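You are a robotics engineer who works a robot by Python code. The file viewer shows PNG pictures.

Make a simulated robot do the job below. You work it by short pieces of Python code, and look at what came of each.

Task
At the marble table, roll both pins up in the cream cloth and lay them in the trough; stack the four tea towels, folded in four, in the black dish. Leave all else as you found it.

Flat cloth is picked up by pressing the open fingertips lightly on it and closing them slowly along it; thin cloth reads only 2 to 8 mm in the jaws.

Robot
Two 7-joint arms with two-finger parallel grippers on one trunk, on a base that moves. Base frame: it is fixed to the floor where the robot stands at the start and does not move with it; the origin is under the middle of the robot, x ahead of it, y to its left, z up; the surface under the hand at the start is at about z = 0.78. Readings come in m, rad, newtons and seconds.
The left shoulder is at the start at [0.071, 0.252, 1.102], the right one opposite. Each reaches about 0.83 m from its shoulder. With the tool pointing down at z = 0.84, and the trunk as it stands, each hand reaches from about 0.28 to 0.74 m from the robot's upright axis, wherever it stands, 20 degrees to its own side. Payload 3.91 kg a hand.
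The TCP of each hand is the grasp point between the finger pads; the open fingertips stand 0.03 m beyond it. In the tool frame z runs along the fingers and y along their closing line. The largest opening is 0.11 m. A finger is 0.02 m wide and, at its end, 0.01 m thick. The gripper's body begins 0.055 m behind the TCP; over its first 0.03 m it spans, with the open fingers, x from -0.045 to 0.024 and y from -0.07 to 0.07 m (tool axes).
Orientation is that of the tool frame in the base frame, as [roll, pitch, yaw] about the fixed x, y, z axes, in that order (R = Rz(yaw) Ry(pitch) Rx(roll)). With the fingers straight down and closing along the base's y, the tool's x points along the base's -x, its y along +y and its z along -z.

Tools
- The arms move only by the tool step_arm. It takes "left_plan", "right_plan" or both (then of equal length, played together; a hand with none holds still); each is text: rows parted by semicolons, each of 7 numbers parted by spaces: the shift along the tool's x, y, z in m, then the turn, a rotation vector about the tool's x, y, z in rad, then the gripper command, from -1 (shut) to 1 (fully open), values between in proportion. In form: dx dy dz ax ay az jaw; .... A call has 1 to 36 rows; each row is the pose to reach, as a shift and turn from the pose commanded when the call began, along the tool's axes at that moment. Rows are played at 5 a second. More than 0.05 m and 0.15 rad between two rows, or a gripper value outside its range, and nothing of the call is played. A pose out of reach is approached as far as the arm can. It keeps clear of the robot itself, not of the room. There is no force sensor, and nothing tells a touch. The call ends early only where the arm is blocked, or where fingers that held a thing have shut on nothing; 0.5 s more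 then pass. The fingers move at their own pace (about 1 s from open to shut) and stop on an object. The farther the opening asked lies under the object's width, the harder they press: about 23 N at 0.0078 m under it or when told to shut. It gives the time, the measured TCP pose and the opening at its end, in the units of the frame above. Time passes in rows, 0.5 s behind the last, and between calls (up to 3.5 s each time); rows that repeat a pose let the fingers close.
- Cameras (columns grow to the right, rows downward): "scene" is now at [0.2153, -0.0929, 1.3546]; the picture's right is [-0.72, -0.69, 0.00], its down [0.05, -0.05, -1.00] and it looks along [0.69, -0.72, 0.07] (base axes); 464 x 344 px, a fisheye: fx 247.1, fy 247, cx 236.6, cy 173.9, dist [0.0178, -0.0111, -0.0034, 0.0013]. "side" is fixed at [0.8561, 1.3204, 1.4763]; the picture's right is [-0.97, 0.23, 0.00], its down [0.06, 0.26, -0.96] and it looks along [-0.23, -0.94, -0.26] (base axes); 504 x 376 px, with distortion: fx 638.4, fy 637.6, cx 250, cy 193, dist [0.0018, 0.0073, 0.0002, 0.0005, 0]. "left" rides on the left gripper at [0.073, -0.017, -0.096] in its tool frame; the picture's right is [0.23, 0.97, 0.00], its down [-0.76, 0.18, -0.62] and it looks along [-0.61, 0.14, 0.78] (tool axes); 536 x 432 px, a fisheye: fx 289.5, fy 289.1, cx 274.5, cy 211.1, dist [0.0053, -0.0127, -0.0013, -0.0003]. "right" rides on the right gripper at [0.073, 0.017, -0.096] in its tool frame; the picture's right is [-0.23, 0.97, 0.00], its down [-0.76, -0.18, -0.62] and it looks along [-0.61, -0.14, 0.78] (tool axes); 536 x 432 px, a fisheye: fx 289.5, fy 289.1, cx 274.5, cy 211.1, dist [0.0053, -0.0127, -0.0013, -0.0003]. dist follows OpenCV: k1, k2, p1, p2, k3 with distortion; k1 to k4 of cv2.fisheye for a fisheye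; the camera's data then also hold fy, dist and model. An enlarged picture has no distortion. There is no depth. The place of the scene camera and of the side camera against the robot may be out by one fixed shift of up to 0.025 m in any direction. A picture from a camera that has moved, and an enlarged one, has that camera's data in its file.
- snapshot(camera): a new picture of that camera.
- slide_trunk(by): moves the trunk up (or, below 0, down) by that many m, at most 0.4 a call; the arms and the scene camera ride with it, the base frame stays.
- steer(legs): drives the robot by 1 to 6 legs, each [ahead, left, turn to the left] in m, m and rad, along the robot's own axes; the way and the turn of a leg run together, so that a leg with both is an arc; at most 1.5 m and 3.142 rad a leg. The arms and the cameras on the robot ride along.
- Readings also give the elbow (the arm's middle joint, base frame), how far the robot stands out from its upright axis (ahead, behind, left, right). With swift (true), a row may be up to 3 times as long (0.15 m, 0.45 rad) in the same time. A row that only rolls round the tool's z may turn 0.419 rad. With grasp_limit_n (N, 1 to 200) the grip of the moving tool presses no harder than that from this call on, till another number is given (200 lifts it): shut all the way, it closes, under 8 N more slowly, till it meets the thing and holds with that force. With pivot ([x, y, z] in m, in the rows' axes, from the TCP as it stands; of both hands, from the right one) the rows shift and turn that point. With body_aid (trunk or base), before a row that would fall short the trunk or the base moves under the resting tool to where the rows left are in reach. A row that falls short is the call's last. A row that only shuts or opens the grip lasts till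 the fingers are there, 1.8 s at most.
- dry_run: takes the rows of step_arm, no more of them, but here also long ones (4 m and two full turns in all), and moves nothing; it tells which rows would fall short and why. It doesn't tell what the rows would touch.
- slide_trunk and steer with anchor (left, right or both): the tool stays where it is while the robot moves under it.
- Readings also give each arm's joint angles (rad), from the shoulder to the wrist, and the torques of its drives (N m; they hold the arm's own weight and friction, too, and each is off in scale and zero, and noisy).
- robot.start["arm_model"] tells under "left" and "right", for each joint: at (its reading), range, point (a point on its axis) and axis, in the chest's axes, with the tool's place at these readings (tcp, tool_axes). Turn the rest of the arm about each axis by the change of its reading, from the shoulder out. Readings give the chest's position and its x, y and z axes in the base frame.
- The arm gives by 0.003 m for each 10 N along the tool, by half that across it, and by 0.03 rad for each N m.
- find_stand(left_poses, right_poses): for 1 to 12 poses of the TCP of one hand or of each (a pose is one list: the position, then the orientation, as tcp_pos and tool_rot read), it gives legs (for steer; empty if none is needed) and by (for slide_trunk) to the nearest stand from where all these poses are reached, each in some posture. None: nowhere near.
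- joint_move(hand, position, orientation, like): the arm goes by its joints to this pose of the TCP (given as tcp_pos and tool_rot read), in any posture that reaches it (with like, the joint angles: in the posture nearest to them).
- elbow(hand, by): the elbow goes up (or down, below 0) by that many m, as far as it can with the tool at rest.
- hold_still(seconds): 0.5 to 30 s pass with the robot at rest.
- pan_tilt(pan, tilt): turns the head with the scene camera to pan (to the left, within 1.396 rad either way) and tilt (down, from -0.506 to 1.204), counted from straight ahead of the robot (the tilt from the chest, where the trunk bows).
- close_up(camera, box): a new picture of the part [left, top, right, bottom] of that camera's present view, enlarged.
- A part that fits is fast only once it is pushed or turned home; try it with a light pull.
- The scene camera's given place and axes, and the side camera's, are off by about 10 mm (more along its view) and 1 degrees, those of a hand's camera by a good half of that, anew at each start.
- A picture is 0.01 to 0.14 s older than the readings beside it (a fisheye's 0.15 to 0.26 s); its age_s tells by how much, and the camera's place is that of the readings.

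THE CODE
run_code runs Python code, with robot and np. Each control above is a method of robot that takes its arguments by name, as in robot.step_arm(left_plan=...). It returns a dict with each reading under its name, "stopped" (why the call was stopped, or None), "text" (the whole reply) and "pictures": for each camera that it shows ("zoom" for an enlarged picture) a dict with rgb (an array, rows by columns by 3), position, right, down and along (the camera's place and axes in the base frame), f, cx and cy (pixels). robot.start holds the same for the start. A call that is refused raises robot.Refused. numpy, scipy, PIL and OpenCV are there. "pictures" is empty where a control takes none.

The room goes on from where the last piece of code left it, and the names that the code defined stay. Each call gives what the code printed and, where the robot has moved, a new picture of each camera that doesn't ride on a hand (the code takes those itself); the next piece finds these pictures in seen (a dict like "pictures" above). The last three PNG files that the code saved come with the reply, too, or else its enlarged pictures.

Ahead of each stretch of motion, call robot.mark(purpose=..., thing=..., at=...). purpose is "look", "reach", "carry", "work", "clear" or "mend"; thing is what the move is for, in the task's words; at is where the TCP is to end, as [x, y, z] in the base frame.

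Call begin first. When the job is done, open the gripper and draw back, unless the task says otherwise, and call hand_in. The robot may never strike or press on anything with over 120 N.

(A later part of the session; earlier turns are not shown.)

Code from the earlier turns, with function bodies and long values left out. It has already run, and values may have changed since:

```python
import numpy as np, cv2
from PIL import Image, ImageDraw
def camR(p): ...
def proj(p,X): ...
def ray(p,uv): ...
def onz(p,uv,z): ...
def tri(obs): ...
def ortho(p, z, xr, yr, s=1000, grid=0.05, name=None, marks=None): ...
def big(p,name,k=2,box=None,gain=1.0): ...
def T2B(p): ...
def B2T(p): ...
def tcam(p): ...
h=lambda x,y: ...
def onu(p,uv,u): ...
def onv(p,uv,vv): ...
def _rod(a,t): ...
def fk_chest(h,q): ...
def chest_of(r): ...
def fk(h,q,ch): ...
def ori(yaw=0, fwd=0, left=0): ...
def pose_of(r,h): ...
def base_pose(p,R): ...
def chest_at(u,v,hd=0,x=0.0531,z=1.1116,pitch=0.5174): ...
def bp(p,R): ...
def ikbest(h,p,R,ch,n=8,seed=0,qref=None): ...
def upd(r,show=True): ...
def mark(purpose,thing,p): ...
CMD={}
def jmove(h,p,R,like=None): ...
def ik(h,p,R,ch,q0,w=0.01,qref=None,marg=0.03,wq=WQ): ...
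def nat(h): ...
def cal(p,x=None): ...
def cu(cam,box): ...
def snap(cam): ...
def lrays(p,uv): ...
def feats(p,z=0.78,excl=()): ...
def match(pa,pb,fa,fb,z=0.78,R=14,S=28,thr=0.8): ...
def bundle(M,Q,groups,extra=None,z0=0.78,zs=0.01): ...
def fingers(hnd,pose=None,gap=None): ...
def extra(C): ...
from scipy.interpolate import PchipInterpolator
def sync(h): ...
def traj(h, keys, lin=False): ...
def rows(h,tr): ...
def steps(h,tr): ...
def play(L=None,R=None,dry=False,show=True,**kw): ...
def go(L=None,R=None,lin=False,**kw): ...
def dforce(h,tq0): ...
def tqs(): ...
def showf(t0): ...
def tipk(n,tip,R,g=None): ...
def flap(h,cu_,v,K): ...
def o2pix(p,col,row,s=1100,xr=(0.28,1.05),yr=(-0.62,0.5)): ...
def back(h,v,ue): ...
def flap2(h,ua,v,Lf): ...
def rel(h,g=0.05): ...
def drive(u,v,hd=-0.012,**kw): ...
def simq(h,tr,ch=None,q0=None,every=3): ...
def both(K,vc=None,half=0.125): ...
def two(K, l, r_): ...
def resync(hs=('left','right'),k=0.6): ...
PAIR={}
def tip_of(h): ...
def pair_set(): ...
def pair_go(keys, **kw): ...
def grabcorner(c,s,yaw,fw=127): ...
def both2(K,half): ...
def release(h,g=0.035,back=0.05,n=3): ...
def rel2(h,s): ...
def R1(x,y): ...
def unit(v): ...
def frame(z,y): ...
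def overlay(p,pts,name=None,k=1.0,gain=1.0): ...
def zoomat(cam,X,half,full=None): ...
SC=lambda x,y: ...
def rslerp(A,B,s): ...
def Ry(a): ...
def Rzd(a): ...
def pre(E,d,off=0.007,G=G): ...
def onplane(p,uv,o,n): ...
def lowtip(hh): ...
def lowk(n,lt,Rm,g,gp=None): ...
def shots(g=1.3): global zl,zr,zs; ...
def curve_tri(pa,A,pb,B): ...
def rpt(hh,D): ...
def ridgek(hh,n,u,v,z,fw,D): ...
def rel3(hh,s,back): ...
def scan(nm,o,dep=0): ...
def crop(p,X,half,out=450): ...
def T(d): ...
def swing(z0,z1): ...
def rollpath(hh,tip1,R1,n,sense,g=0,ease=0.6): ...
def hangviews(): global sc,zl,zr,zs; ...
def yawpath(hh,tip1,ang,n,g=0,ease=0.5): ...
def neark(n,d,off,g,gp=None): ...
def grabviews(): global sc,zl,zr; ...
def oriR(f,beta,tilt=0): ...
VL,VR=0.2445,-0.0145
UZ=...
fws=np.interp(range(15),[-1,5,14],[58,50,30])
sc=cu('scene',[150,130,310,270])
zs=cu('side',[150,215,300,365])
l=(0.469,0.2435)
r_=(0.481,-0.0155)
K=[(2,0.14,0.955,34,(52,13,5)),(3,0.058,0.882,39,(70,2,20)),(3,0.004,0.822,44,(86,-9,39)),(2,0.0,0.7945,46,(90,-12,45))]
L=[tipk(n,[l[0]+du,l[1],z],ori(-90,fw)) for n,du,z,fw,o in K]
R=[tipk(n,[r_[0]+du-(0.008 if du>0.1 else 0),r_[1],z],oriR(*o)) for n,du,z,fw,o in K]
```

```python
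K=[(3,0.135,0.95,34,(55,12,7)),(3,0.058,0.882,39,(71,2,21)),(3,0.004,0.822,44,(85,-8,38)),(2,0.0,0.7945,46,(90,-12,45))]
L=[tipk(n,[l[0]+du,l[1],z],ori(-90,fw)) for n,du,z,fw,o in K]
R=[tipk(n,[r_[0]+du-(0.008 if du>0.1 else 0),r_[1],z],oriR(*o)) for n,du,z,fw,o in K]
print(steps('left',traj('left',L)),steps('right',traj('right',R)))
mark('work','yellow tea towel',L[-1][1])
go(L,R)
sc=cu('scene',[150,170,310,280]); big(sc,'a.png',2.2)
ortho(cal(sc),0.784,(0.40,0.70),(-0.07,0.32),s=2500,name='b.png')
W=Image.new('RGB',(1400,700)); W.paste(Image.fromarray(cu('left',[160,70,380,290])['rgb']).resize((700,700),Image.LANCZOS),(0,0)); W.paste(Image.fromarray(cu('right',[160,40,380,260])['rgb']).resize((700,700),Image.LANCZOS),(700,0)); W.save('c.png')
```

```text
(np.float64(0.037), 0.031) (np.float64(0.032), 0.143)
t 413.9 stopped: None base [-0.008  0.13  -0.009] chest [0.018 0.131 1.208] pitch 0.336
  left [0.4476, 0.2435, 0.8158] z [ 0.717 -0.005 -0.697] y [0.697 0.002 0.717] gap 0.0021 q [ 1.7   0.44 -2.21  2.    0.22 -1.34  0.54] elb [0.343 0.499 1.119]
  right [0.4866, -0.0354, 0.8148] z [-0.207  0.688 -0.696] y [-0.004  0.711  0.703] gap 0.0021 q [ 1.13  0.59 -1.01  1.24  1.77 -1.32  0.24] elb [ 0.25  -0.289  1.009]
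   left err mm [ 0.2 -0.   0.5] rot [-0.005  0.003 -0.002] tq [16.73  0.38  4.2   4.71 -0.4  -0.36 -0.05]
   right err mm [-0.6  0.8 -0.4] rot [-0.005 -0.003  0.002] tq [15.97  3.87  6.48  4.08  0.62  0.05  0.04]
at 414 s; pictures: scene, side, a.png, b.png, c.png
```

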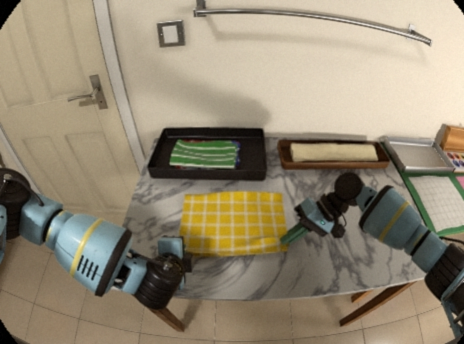

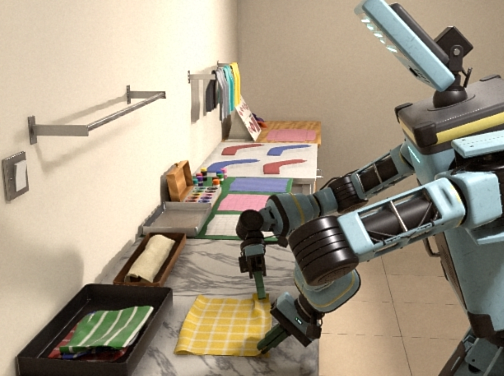

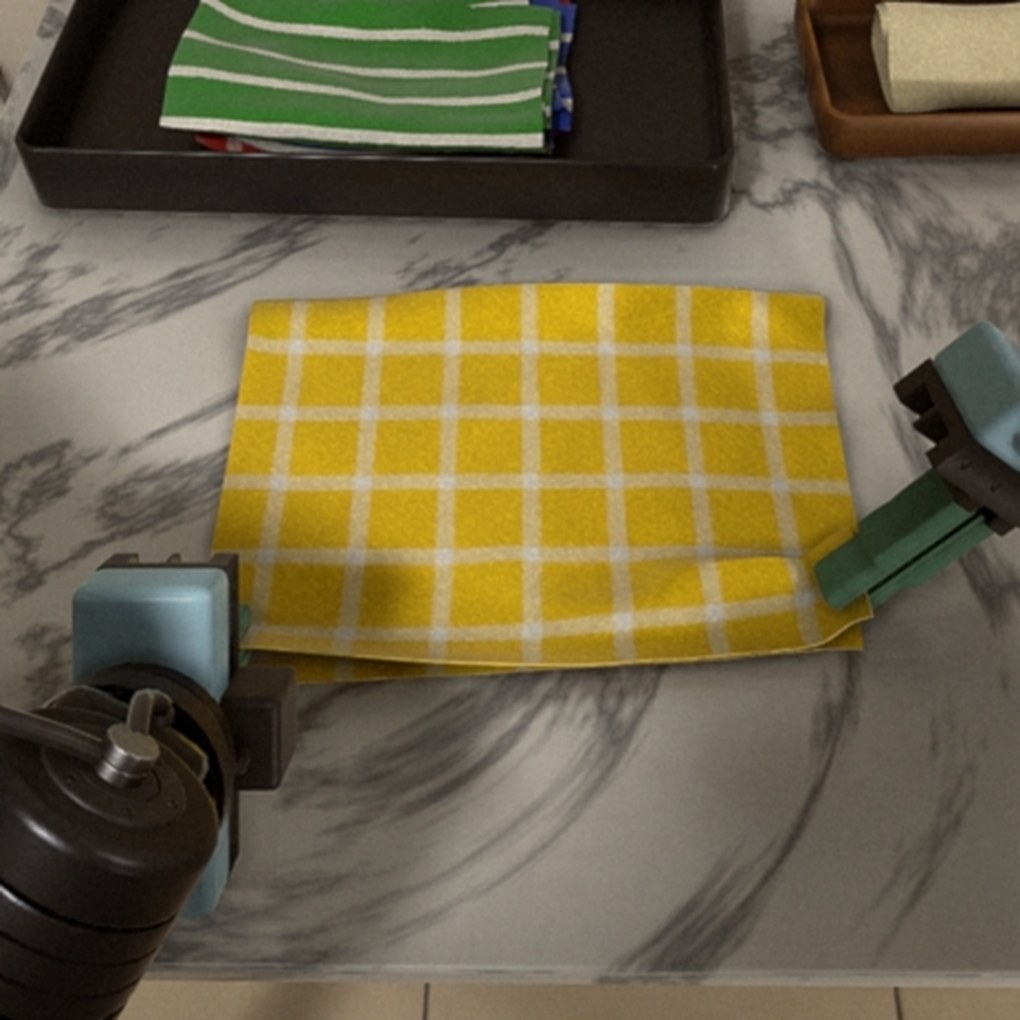

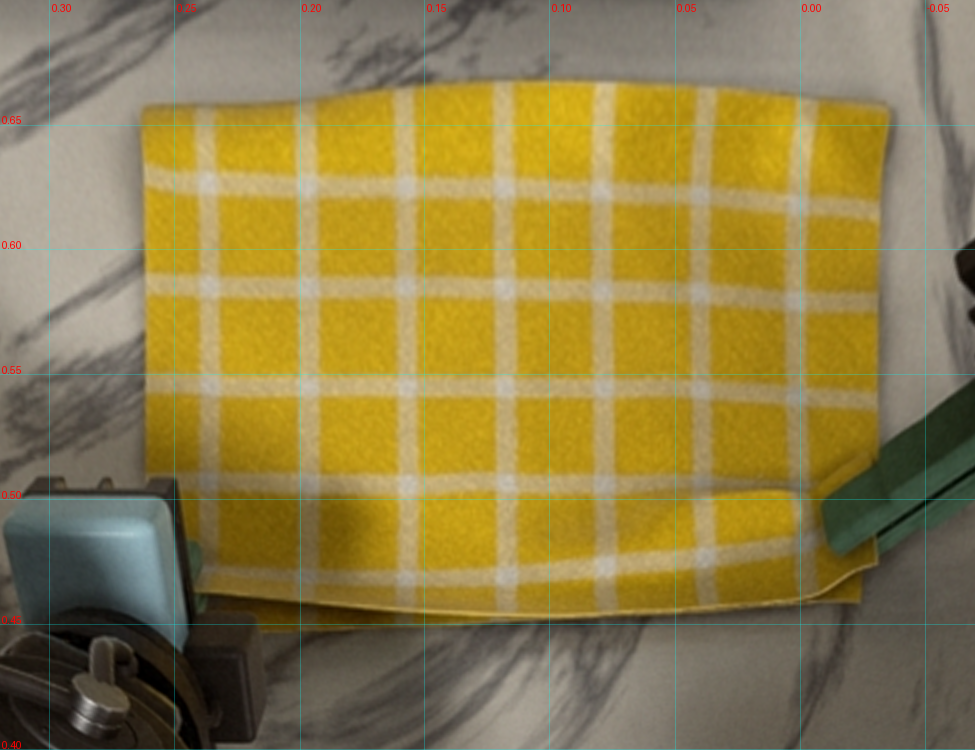

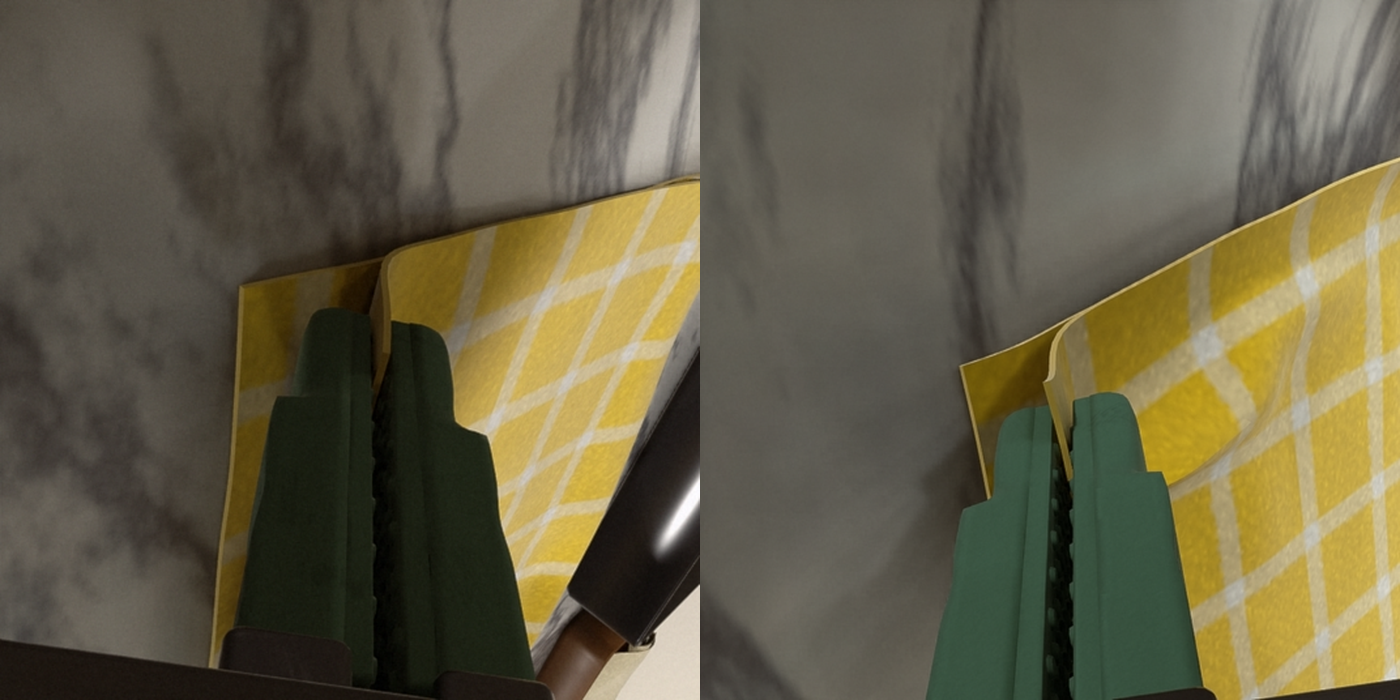

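```python
L=release('left',0.035,0.05,3); R=release('right',0.035,0.05,3)
L+=[(2,L[-1][1]+[-0.005,0.0,0.045],ori(-100,36),0.06)]; R+=[(2,R[-1][1]+[-0.03,0.0,0.045],oriR(90,-8,58),0.06)]
print(steps('left',traj('left',L)),steps('right',traj('right',R)))
mark('clear','yellow tea towel',L[-1][1])
go(L,R)
sc=cu('scene',[150,170,310,280]); big(sc,'a.png',2.2)
ortho(cal(sc),0.784,(0.40,0.70),(-0.07,0.32),s=2500,name='b.png')
zs=cu('side',[160,270,300,370]); big(zs,'c.png',2)
```

```text
(np.float64(0.026), 0.167) (np.float64(0.033), 0.16)
Traceback (most recent call last):
  File "code185", line 5, in <module>
    go(L,R)
    ~~^^^^^
Refused: row 7 steps farther than a row can; nothing moved
at 414 s; pictures: scene, side
```

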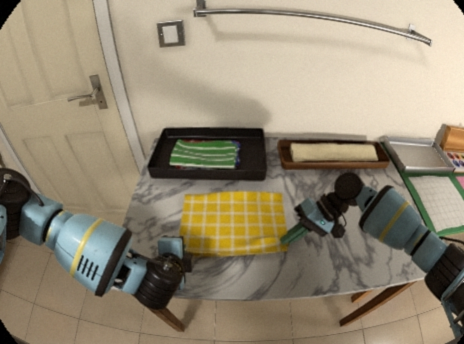

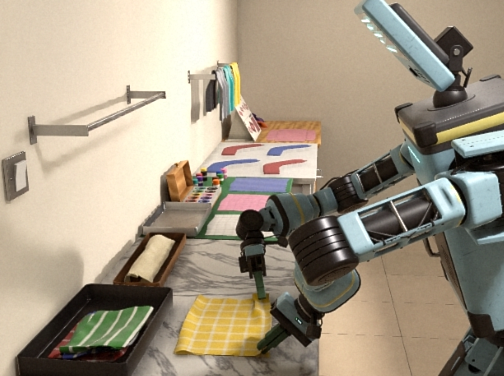

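```python
L=release('left',0.035,0.05,3); R=release('right',0.035,0.05,3)
L+=[(3,L[-1][1]+[-0.005,0.0,0.055],ori(-102,35),0.06)]; R+=[(3,R[-1][1]+[-0.035,0.0,0.055],oriR(90,-8,59),0.06)]
print(steps('left',traj('left',L)),steps('right',traj('right',R)))
mark('clear','yellow tea towel',L[-1][1])
go(L,R)
sc=cu('scene',[150,170,310,280]); big(sc,'a.png',2.2)
ortho(cal(sc),0.784,(0.40,0.70),(-0.07,0.32),s=2500,name='b.png')
zs=cu('side',[160,270,300,370]); big(zs,'c.png',2)
```

```text
(np.float64(0.021), 0.137) (np.float64(0.027), 0.122)
t 416.1 stopped: None base [-0.008  0.13  -0.009] chest [0.019 0.131 1.208] pitch 0.338
  left [0.417, 0.2442, 0.9156] z [ 0.572 -0.002 -0.82 ] y [ 0.802 -0.208  0.56 ] gap 0.0603 q [ 1.98  0.51 -2.12  2.26  0.67 -1.35  0.23] elb [0.346 0.518 1.209]
  right [0.4631, -0.0601, 0.9139] z [-0.139  0.506 -0.851] y [0.004 0.86  0.511] gap 0.0595 q [ 1.26  0.79 -1.03  1.68  1.63 -1.41  0.68] elb [ 0.243 -0.343  1.062]
   left err mm [0.8 0.7 0.5] rot [-0.001  0.002 -0.002] tq [16.09 -0.4   4.56  2.87 -0.37 -0.38  0.04]
   right err mm [ 0.4  0.8 -0.8] rot [-0.005  0.002 -0.004] tq [15.18  3.29  8.37  2.61  0.57  0.16 -0.03]
at 416 s; pictures: scene, side, a.png, b.png, c.png
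```

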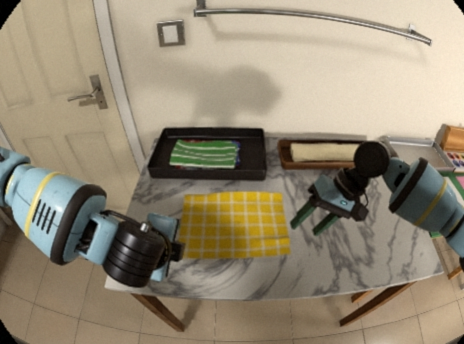

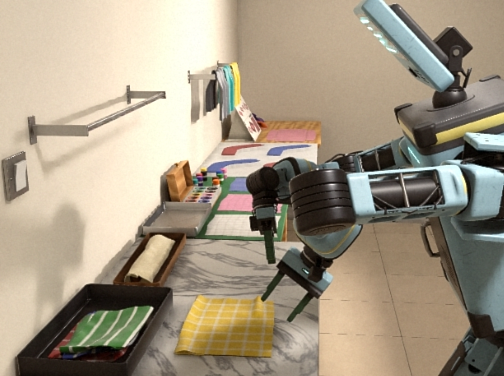

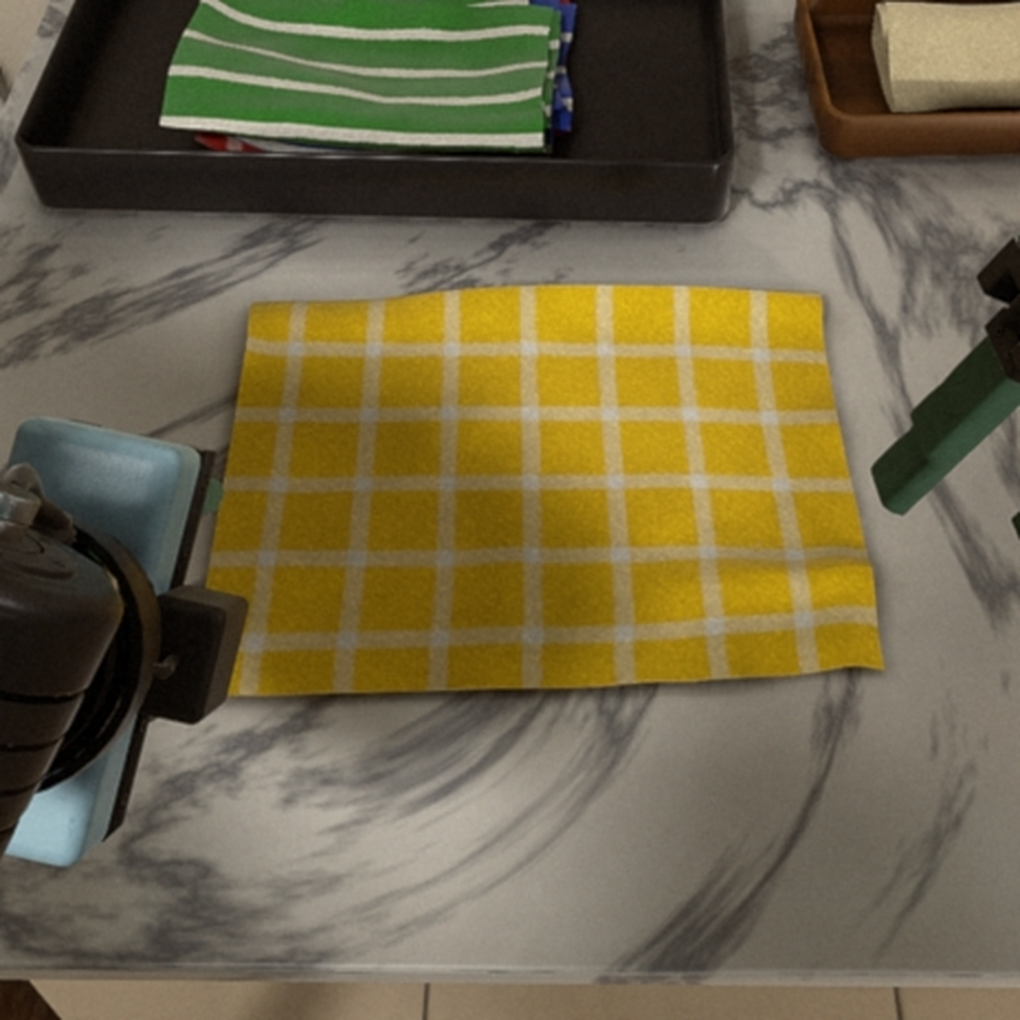

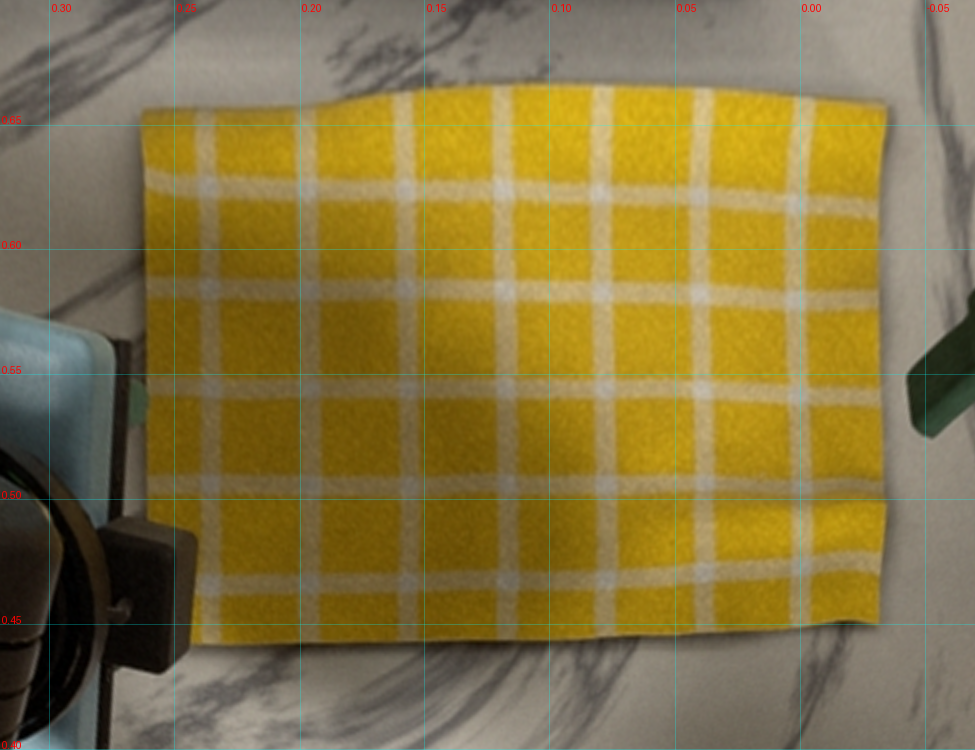

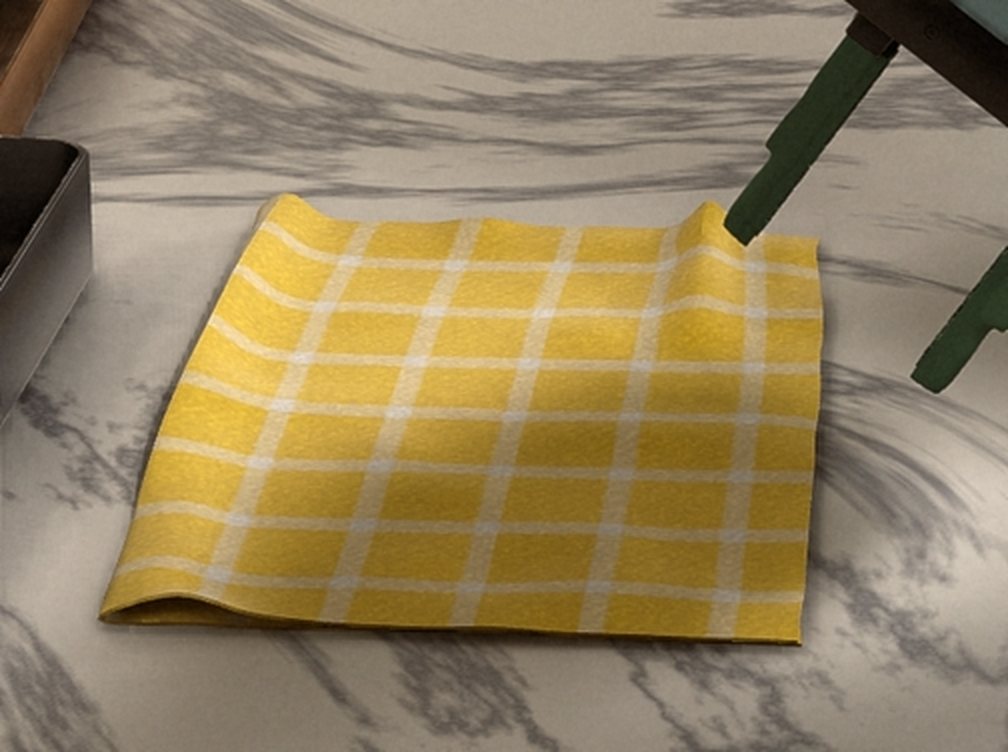

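```python
resync()
mark('reach','yellow tea towel',[0.624,0.116,0.813])
drive(0.147,0.18)
PL=np.array([0.624,0.116,0]); PR=np.array([0.483,0.116,0]); a_=0.0
RLp=Rzd(a_)@ori(-180,-4); RRp=Rzd(a_)@ori(0,14)
L=[tipk(12,PL+[0,0,0.815],RLp,0.075)]; R=[tipk(12,PR+[0,0,0.815],RRp,0.075)]
print(steps('left',traj('left',L,True)),steps('right',traj('right',R,True))); simq('left',traj('left',L)); simq('right',traj('right',R))
```

```text
t 418.1 stopped: None base [ 0.153  0.178 -0.009] chest [0.174 0.181 1.208] pitch 0.337
  left [0.5722, 0.2942, 0.9159] z [ 0.574 -0.002 -0.819] y [ 0.801 -0.21   0.561] gap 0.0603 q [ 1.98  0.51 -2.12  2.26  0.67 -1.35  0.23] elb [0.502 0.569 1.209]
  right [0.6177, -0.0101, 0.9143] z [-0.14   0.508 -0.85 ] y [0.003 0.859 0.513] gap 0.0595 q [ 1.26  0.79 -1.03  1.68  1.64 -1.41  0.68] elb [ 0.398 -0.292  1.061]
(np.float64(0.017), 0.125) (np.float64(0.017), 0.055)
left 2 [ 2.02  0.4  -2.13  2.09  0.87 -1.1  -0.17] e 0.0 0.0 elb [0.51 0.54 1.22] wr [0.5  0.27 1.07]
left 5 [ 2.02  0.27 -2.13  1.86  1.18 -0.94 -0.7 ] e 0.0 0.0 elb [0.52 0.49 1.22] wr [0.55 0.23 1.06]
left 8 [ 1.93  0.12 -2.07  1.56  1.51 -0.98 -1.33] e 0.0 0.0 elb [0.53 0.44 1.2 ] wr [0.6  0.18 1.05]
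left 11 [ 1.81 -0.08 -1.99  1.15  1.72 -1.18 -1.92] e 0.0 0.0 elb [0.52 0.37 1.16] wr [0.64 0.12 1.03]
right 2 [ 1.24  0.79 -1.11  1.9   1.39 -1.36  0.93] e 0.0 0.0 elb [ 0.39 -0.29  1.05] wr [ 0.59 -0.05  1.07]
right 5 [ 1.22  0.73 -1.21  2.06  1.12 -1.42  1.18] e 0.0 0.0 elb [ 0.4  -0.27  1.04] wr [0.54 0.   1.06]
right 8 [ 1.2   0.61 -1.33  2.16  0.86 -1.56  1.4 ] e 0.0 0.0 elb [ 0.41 -0.24  1.02] wr [0.48 0.06 1.05]
right 11 [ 1.17  0.45 -1.47  2.18  0.65 -1.75  1.58] e 0.0 0.0 elb [ 0.42 -0.19  0.99] wr [0.43 0.12 1.03]
at 418 s; pictures: scene, side
```

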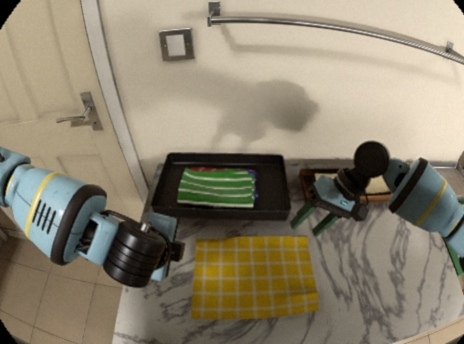

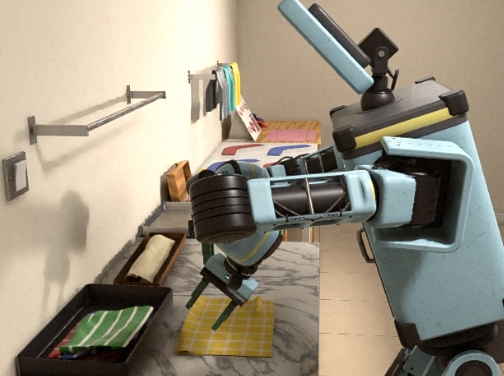

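```python
sc=cu('scene',[170,220,340,335]); ortho(cal(sc),0.784,(0.40,0.70),(-0.07,0.32),s=2500,name='a.png')
scd=cu('scene',[165,135,275,220]); big(scd,'b.png',2)
zsd=cu('side',[25,280,165,376]); big(zsd,'c.png',2,gain=1.2)
```

```text
at 418 s; pictures: a.png, b.png, c.png
```

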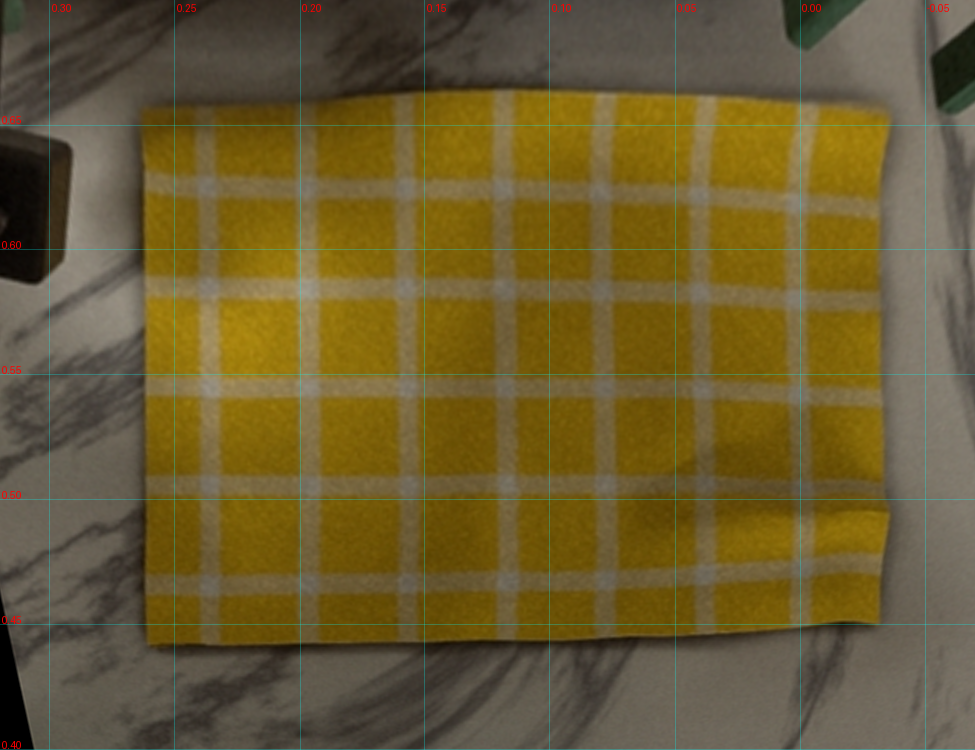

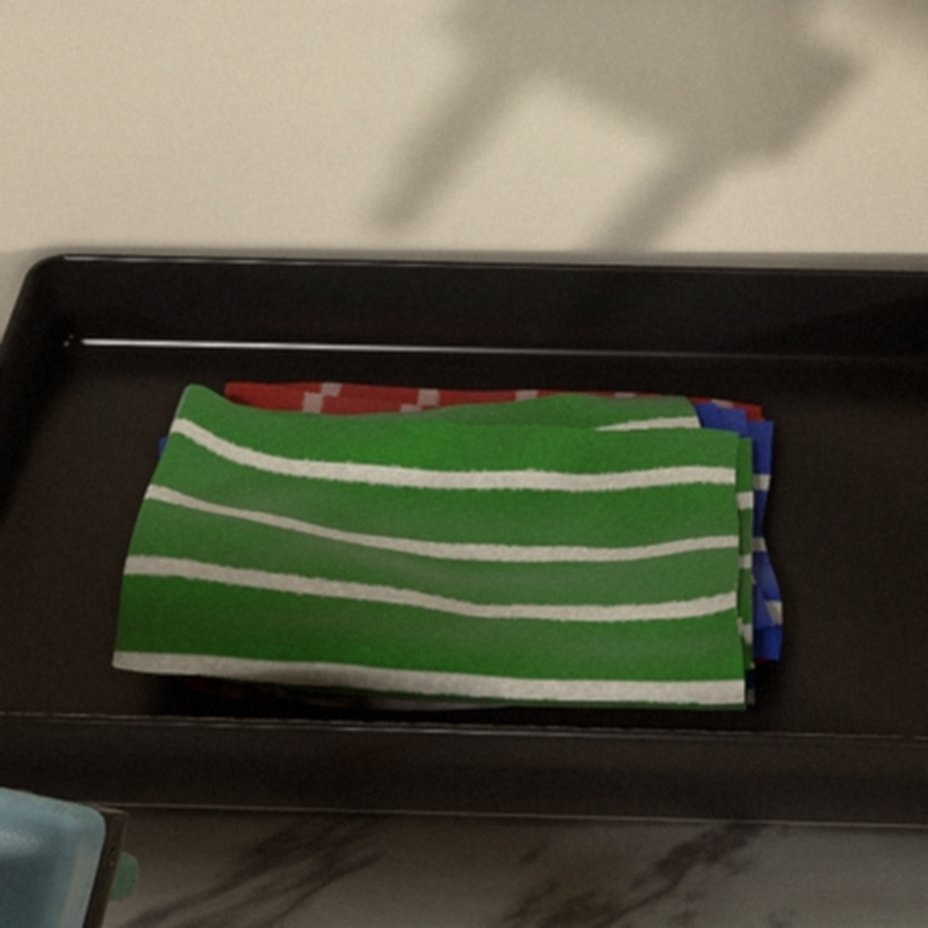

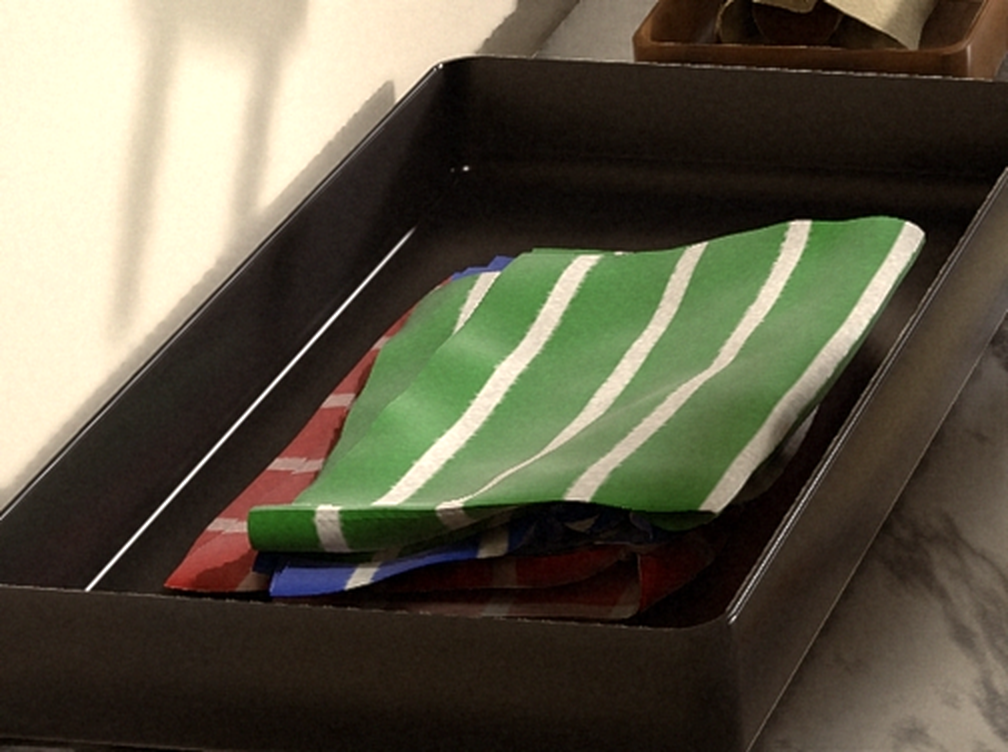

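```python
for nm,a,b in [('fold L',(113,660),(712,510)),('fold R',(743,695),(915,225)),('3rd L',(125,565),(578,495)),('3rd R',(735,603),(798,221)),('2nd R',(735,542),(697,244)),('1st R',(735,475),(588,255)),('far R',(737,433),(522,253)),('far L',(190,384),(250,507)),('1st L',(175,425),(327,507))]:
    print(nm,tri([(cal(scd),np.array(a)/2),(cal(zsd),(np.array(b)+[10,-13])/2)]))
RL0,RR0=CMD['left'][1],CMD['right'][1]
L=[tipk(6,[0.615,0.225,0.865],rslerp(RL0,RLp,0.52),0.075),tipk(6,PL+[0,0,0.803],RLp,0.075)]
R=[tipk(6,[0.51,0.065,0.855],rslerp(RR0,RRp,0.65),0.075),tipk(6,PR+[0,0,0.803],RRp,0.075)]
print(steps('left',traj('left',L)),steps('right',traj('right',R)))
mark('reach','yellow tea towel',L[-1][1])
go(L,R); t0=tqs()
pl=snap('left'); pr=snap('right')
A=ortho(cal(pl),0.784,(0.53,0.70),(0.0,0.24),s=3000,marks=fingers('left')); B=ortho(cal(pr),0.784,(0.41,0.58),(0.0,0.24),s=3000,marks=fingers('right'))
W=Image.new('RGB',(1440,510)); W.paste(A,(0,0)); W.paste(B,(720,0)); W.save('a.png')
```

```text
fold L (array([0.752, 0.32 , 0.829]), [0.0017, 0.0017])
fold R (array([0.739, 0.111, 0.823]), [0.0021, 0.0021])
3rd L (array([0.791, 0.321, 0.832]), [0.0022, 0.0022])
3rd R (array([0.779, 0.111, 0.823]), [0.0024, 0.0024])
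2nd R (array([0.816, 0.109, 0.812]), [0.0017, 0.0017])
1st R (array([0.856, 0.106, 0.806]), [0.0013, 0.0013])
far R (array([0.88 , 0.104, 0.804]), [0.0014, 0.0014])
far L (array([0.895, 0.315, 0.82 ]), [0.0021, 0.0021])
1st L (array([0.87 , 0.317, 0.822]), [0.0022, 0.0022])
(np.float64(0.026), 0.134) (np.float64(0.028), 0.086)
t 421.0 stopped: None base [ 0.153  0.178 -0.009] chest [0.175 0.181 1.208] pitch 0.337
  left [0.6267, 0.1155, 0.8331] z [-0.073 -0.002 -0.997] y [-0.    -1.     0.002] gap 0.0751 q [ 1.81 -0.11 -2.05  1.12  1.77 -1.13 -1.94] elb [0.521 0.367 1.157]
  right [0.476, 0.1156, 0.8328] z [ 0.242  0.005 -0.97 ] y [-0.001  1.     0.004] gap 0.0754 q [ 1.17  0.45 -1.49  2.16  0.62 -1.72  1.58] elb [ 0.422 -0.193  0.992]
   left err mm [ 0.6 -0.5  0.2] rot [-0.002  0.003 -0.   ] tq [21.77 -0.86  4.25 -0.1   0.18 -0.1   0.06]
   right err mm [ 0.3 -0.4  0.7] rot [0.004 0.    0.001] tq [10.97 -0.11  6.41  4.39 -0.19  0.12 -0.04]
at 421 s; pictures: scene, side, a.png
```

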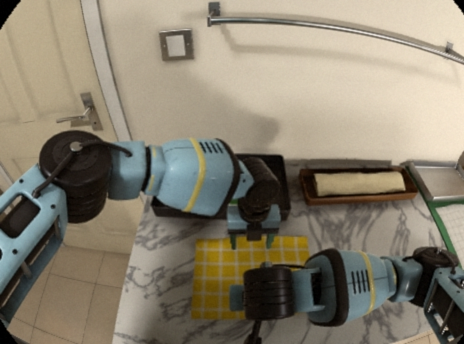

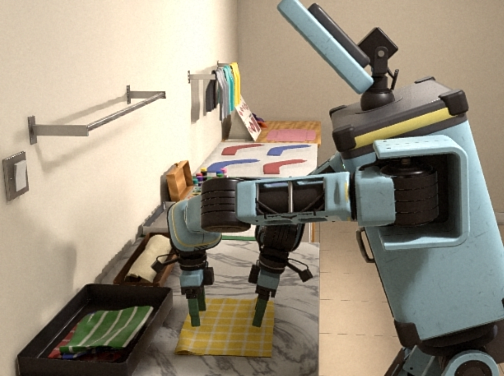

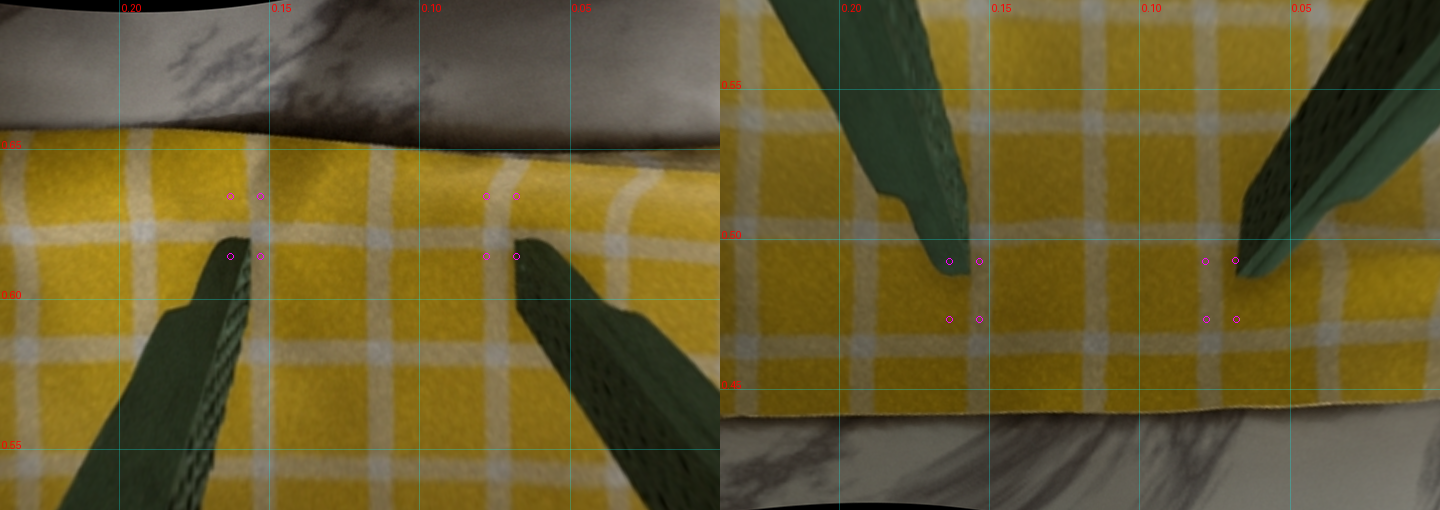

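```python
pL=CMD['left'][0].copy(); pR=CMD['right'][0].copy()
pL[1]-=0.0025; pR[1]-=0.0015; pL[2]=0.813; pR[2]=0.8092
go([(3,pL,None,None)],[(3,pR,None,None)]); showf(t0)
```

```text
t 422.0 stopped: None base [ 0.153  0.178 -0.009] chest [0.173 0.181 1.209] pitch 0.335
  left [0.6271, 0.1139, 0.8164] z [-0.064 -0.006 -0.998] y [-0.001 -1.     0.006] gap 0.0751 q [ 1.77 -0.12 -2.06  1.08  1.75 -1.11 -1.96] elb [0.518 0.362 1.144]
  right [0.4757, 0.1157, 0.8129] z [ 0.245 -0.003 -0.969] y [-0.001  1.    -0.003] gap 0.0754 q [ 1.14  0.45 -1.51  2.12  0.58 -1.68  1.57] elb [ 0.415 -0.192  0.986]
   left err mm [1.  0.4 3.4] rot [-0.006 -0.006 -0.001] tq [17.86 -1.05  3.23  0.31  0.08 -0.11 -0.01]
   right err mm [0.  1.2 3.7] rot [-0.003 -0.004  0.001] tq [ 8.8   0.31  3.72  2.78  0.28 -0.03  0.02]
force {'left': array([-0.5,  2.2,  8.8]), 'right': array([ 0.2, -1.3,  8.9])}
at 422 s; pictures: scene, side
```

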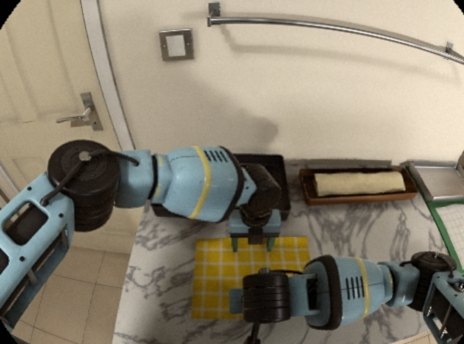

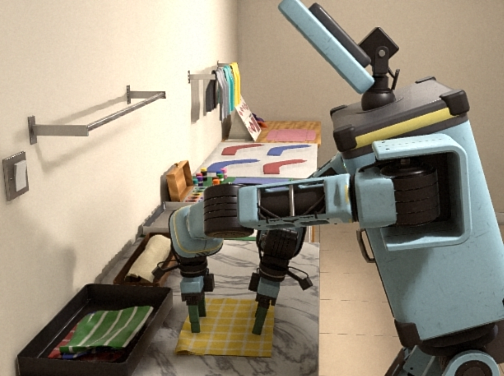

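```python
K=[(4,None,None,0.045),(4,None,None,0.015),(2,None,None,0.0),(1,None,None,0.0)]
mark('work','yellow tea towel',pL)
go(K,K,lin=True); showf(t0)
W=Image.new('RGB',(1400,700)); W.paste(Image.fromarray(cu('left',[140,60,400,320])['rgb']).resize((700,700),Image.LANCZOS),(0,0)); W.paste(Image.fromarray(cu('right',[140,60,400,320])['rgb']).resize((700,700),Image.LANCZOS),(700,0)); W.save('a.png')
big(cu('side',[160,270,300,370]),'b.png',2)
```

```text
t 430.7 stopped: None base [ 0.153  0.178 -0.009] chest [0.174 0.181 1.208] pitch 0.336
  left [0.6274, 0.113, 0.8163] z [-0.066 -0.004 -0.998] y [-0.003 -1.     0.005] gap 0.0081 q [ 1.77 -0.12 -2.05  1.07  1.75 -1.12 -1.96] elb [0.518 0.361 1.143]
  right [0.4769, 0.115, 0.8135] z [ 0.245 -0.005 -0.969] y [-0.001  1.    -0.005] gap 0.0099 q [ 1.14  0.45 -1.51  2.12  0.58 -1.68  1.56] elb [ 0.415 -0.192  0.986]
   left err mm [ 1.3 -0.5  3.3] rot [-0.005 -0.004 -0.003] tq [18.29 -1.27  3.08 -0.02  0.12 -0.15  0.01]
   right err mm [1.2 0.5 4.3] rot [-0.005 -0.004  0.001] tq [ 8.42 -0.03  3.65  2.73  0.25  0.41  0.03]
force {'left': array([-1.7,  3.1,  9.2]), 'right': array([ 0.2, -2.4,  9.9])}
at 431 s; pictures: scene, side, a.png, b.png
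```

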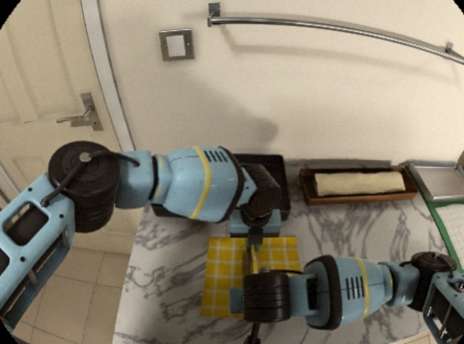

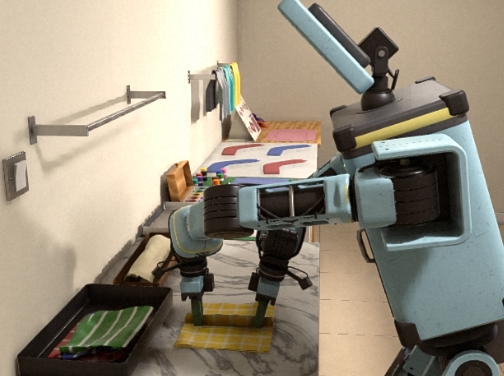

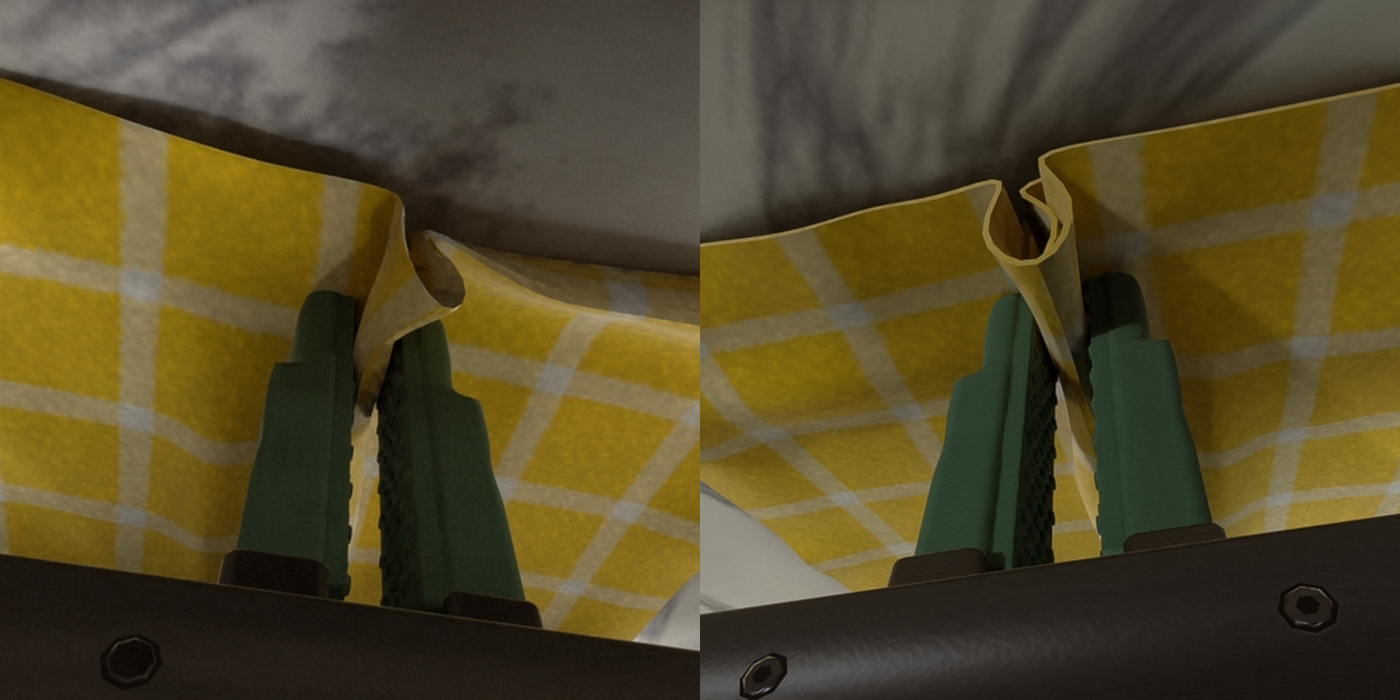

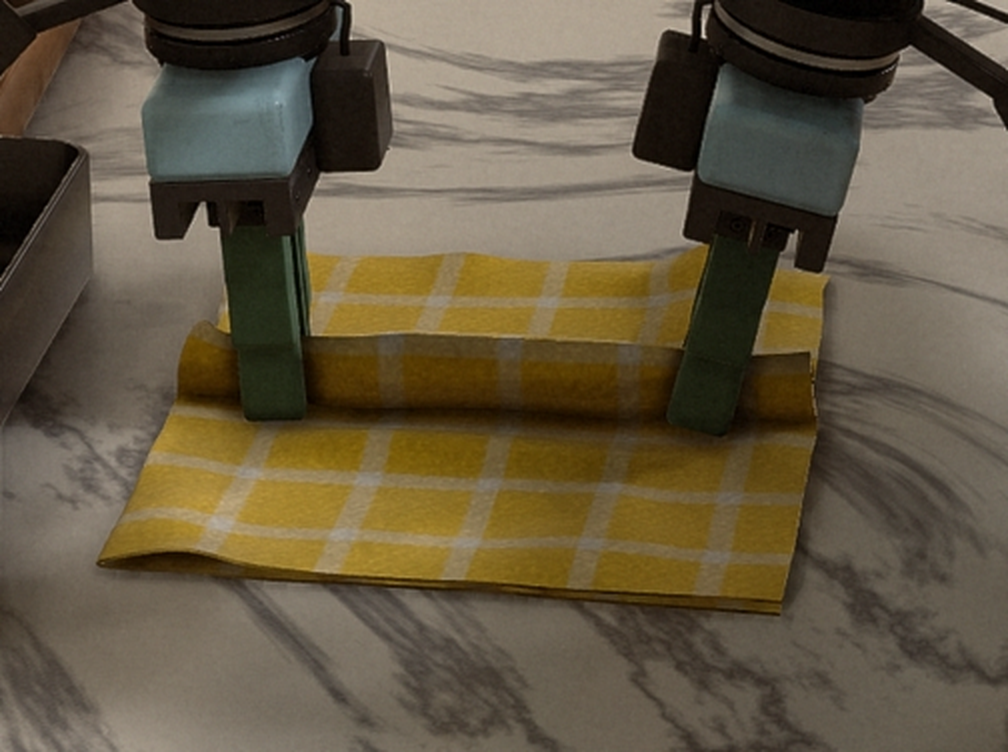

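```python
pair_set(); c=PAIR['c'].copy(); print(c)
KP=[(4,c+[0,0,0.105],4,0),(5,c+[0.035,0.02,0.185],38,10),(5,[0.72,0.185,0.985],72,28),(6,[0.885,0.212,0.975],89,42)]
pair_go(KP,dry=True)
def pair_traj(keys):
    ts=np.cumsum([0]+[k[0] for k in keys]); Y=np.array([np.r_[PAIR['c'],PAIR['a']]]+[np.r_[k[1],k[2],k[3]] for k in keys])
    Yi=PchipInterpolator(ts,Y)(np.arange(1,ts[-1]+1)); T={}
    for hh in ['left','right']:
        d,R0=PAIR['rel'][hh]; T[hh]=[]
        for y in Yi:
            Rp=Ry(-y[4])@Rzd(y[3]); T[hh].append((y[:3]+Rp@d,Rp@R0,0))
    return T
T_=pair_traj(KP); simq('left',T_['left']); simq('right',T_['right'])
```

```text
[0.553 0.114 0.782]
20 rows {'left': (np.float64(0.03), 0.154), 'right': (np.float64(0.039), 0.154)}
every row is in reach
left 2 [ 1.93 -0.06 -1.99  1.24  1.81 -1.2  -1.86] e 0.0 0.0 elb [0.53 0.38 1.2 ] wr [0.64 0.12 1.09]
left 5 [ 2.07  0.03 -1.95  1.38  1.84 -1.23 -1.62] e 0.0 0.0 elb [0.53 0.41 1.24] wr [0.64 0.14 1.15]
left 8 [ 2.22  0.18 -1.99  1.61  1.77 -1.15 -1.12] e 0.0 0.0 elb [0.52 0.46 1.29] wr [0.62 0.19 1.2 ]
left 11 [ 2.29  0.3  -2.06  1.7   1.58 -1.04 -0.7 ] e 0.0 0.0 elb [0.5  0.5  1.31] wr [0.62 0.24 1.2 ]
left 14 [ 2.26  0.35 -2.11  1.63  1.36 -0.93 -0.43] e 0.0 0.0 elb [0.5  0.52 1.3 ] wr [0.65 0.27 1.19]
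left 17 [ 2.17  0.33 -2.12  1.43  1.22 -0.82 -0.31] e 0.0 0.0 elb [0.51 0.51 1.27] wr [0.7  0.29 1.16]
left 19 [ 2.09  0.26 -2.12  1.2   1.21 -0.73 -0.35] e 0.0 0.0 elb [0.52 0.49 1.25] wr [0.74 0.3  1.14]
right 2 [ 1.24  0.45 -1.4   2.27  0.76 -1.84  1.57] e 0.0 0.0 elb [ 0.44 -0.19  1.01] wr [0.43 0.11 1.08]
right 5 [ 1.35  0.49 -1.31  2.37  0.91 -1.86  1.4 ] e 0.0 0.0 elb [ 0.45 -0.21  1.05] wr [0.43 0.09 1.13]
right 8 [ 1.47  0.61 -1.3   2.37  0.95 -1.69  0.91] e 0.0 0.0 elb [ 0.45 -0.24  1.09] wr [0.46 0.06 1.16]
right 11 [ 1.57  0.61 -1.34  2.13  0.9  -1.46  0.35] e 0.0 0.0 elb [ 0.46 -0.24  1.11] wr [0.53 0.06 1.16]
right 14 [ 1.65  0.5  -1.4   1.79  0.88 -1.24 -0.09] e 0.0 0.0 elb [ 0.49 -0.21  1.13] wr [0.61 0.07 1.15]
right 17 [ 1.7   0.36 -1.43  1.41  0.89 -1.04 -0.44] e 0.0 0.0 elb [ 0.5  -0.16  1.14] wr [0.69 0.08 1.14]
right 19 [ 1.71  0.23 -1.44  1.09  0.93 -0.9  -0.65] e 0.0 0.0 elb [ 0.51 -0.12  1.14] wr [0.74 0.09 1.13]
at 431 s; pictures: scene, side
```

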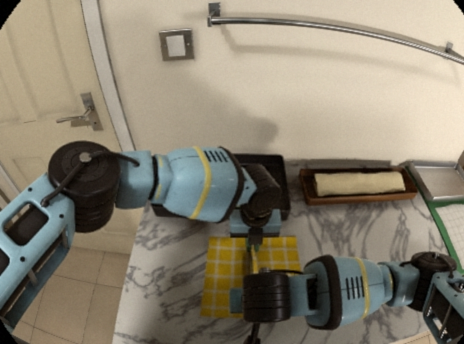

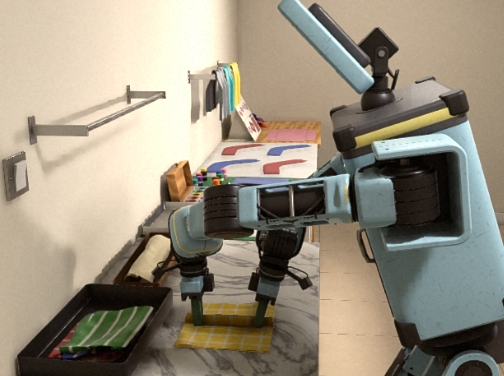

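```python
KP=[(4,c+[0.012,0,0.105],6,3),(5,c+[0.06,0.02,0.185],38,13),(6,[0.745,0.188,0.985],73,30),(6,[0.885,0.212,0.975],89,42)]
T_=pair_traj(KP); print(steps('left',T_['left']))
mark('carry','yellow tea towel',T_['left'][-1][0])
pair_go(KP)
zs=cu('side',[40,235,170,365]); big(zs,'a.png',2,gain=1.2)
sc=cu('scene',[165,120,275,220]); big(sc,'b.png',2)
zl=cu('left',[130,0,370,240]); zr=cu('right',[205,0,425,220])
W=Image.new('RGB',(1400,700)); W.paste(Image.fromarray(zl['rgb']).resize((700,700),Image.LANCZOS),(0,0)); W.paste(Image.fromarray(zr['rgb']).resize((700,700),Image.LANCZOS),(700,0)); W.save('c.png')
```

```text
(np.float64(0.03), 0.14)
t 435.5 stopped: None base [ 0.153  0.178 -0.009] chest [0.175 0.181 1.207] pitch 0.339
  left [0.8653, 0.2847, 0.9999] z [ 0.669 -0.068 -0.74 ] y [ 0.741 -0.016  0.671] gap 0.0039 q [ 2.09  0.27 -2.12  1.2   1.21 -0.73 -0.34] elb [0.523 0.491 1.245]
  right [0.8653, 0.1338, 0.9943] z [ 0.655  0.242 -0.716] y [-0.741  0.021 -0.671] gap 0.0042 q [ 1.75  0.23 -1.5   1.1   0.96 -0.87 -0.62] elb [ 0.517 -0.123  1.149]
   left err mm [0.  0.1 0.4] rot [ 0.    -0.003  0.003] tq [24.88  0.7   4.4  -3.07 -0.32 -0.01  0.1 ]
   right err mm [ 0.2 -0.5  0. ] rot [ 0.002 -0.002 -0.003] tq [20.97  0.28  7.64  0.93 -0.51  0.61  0.  ]
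at 437 s; pictures: scene, side, a.png, b.png, c.png
```

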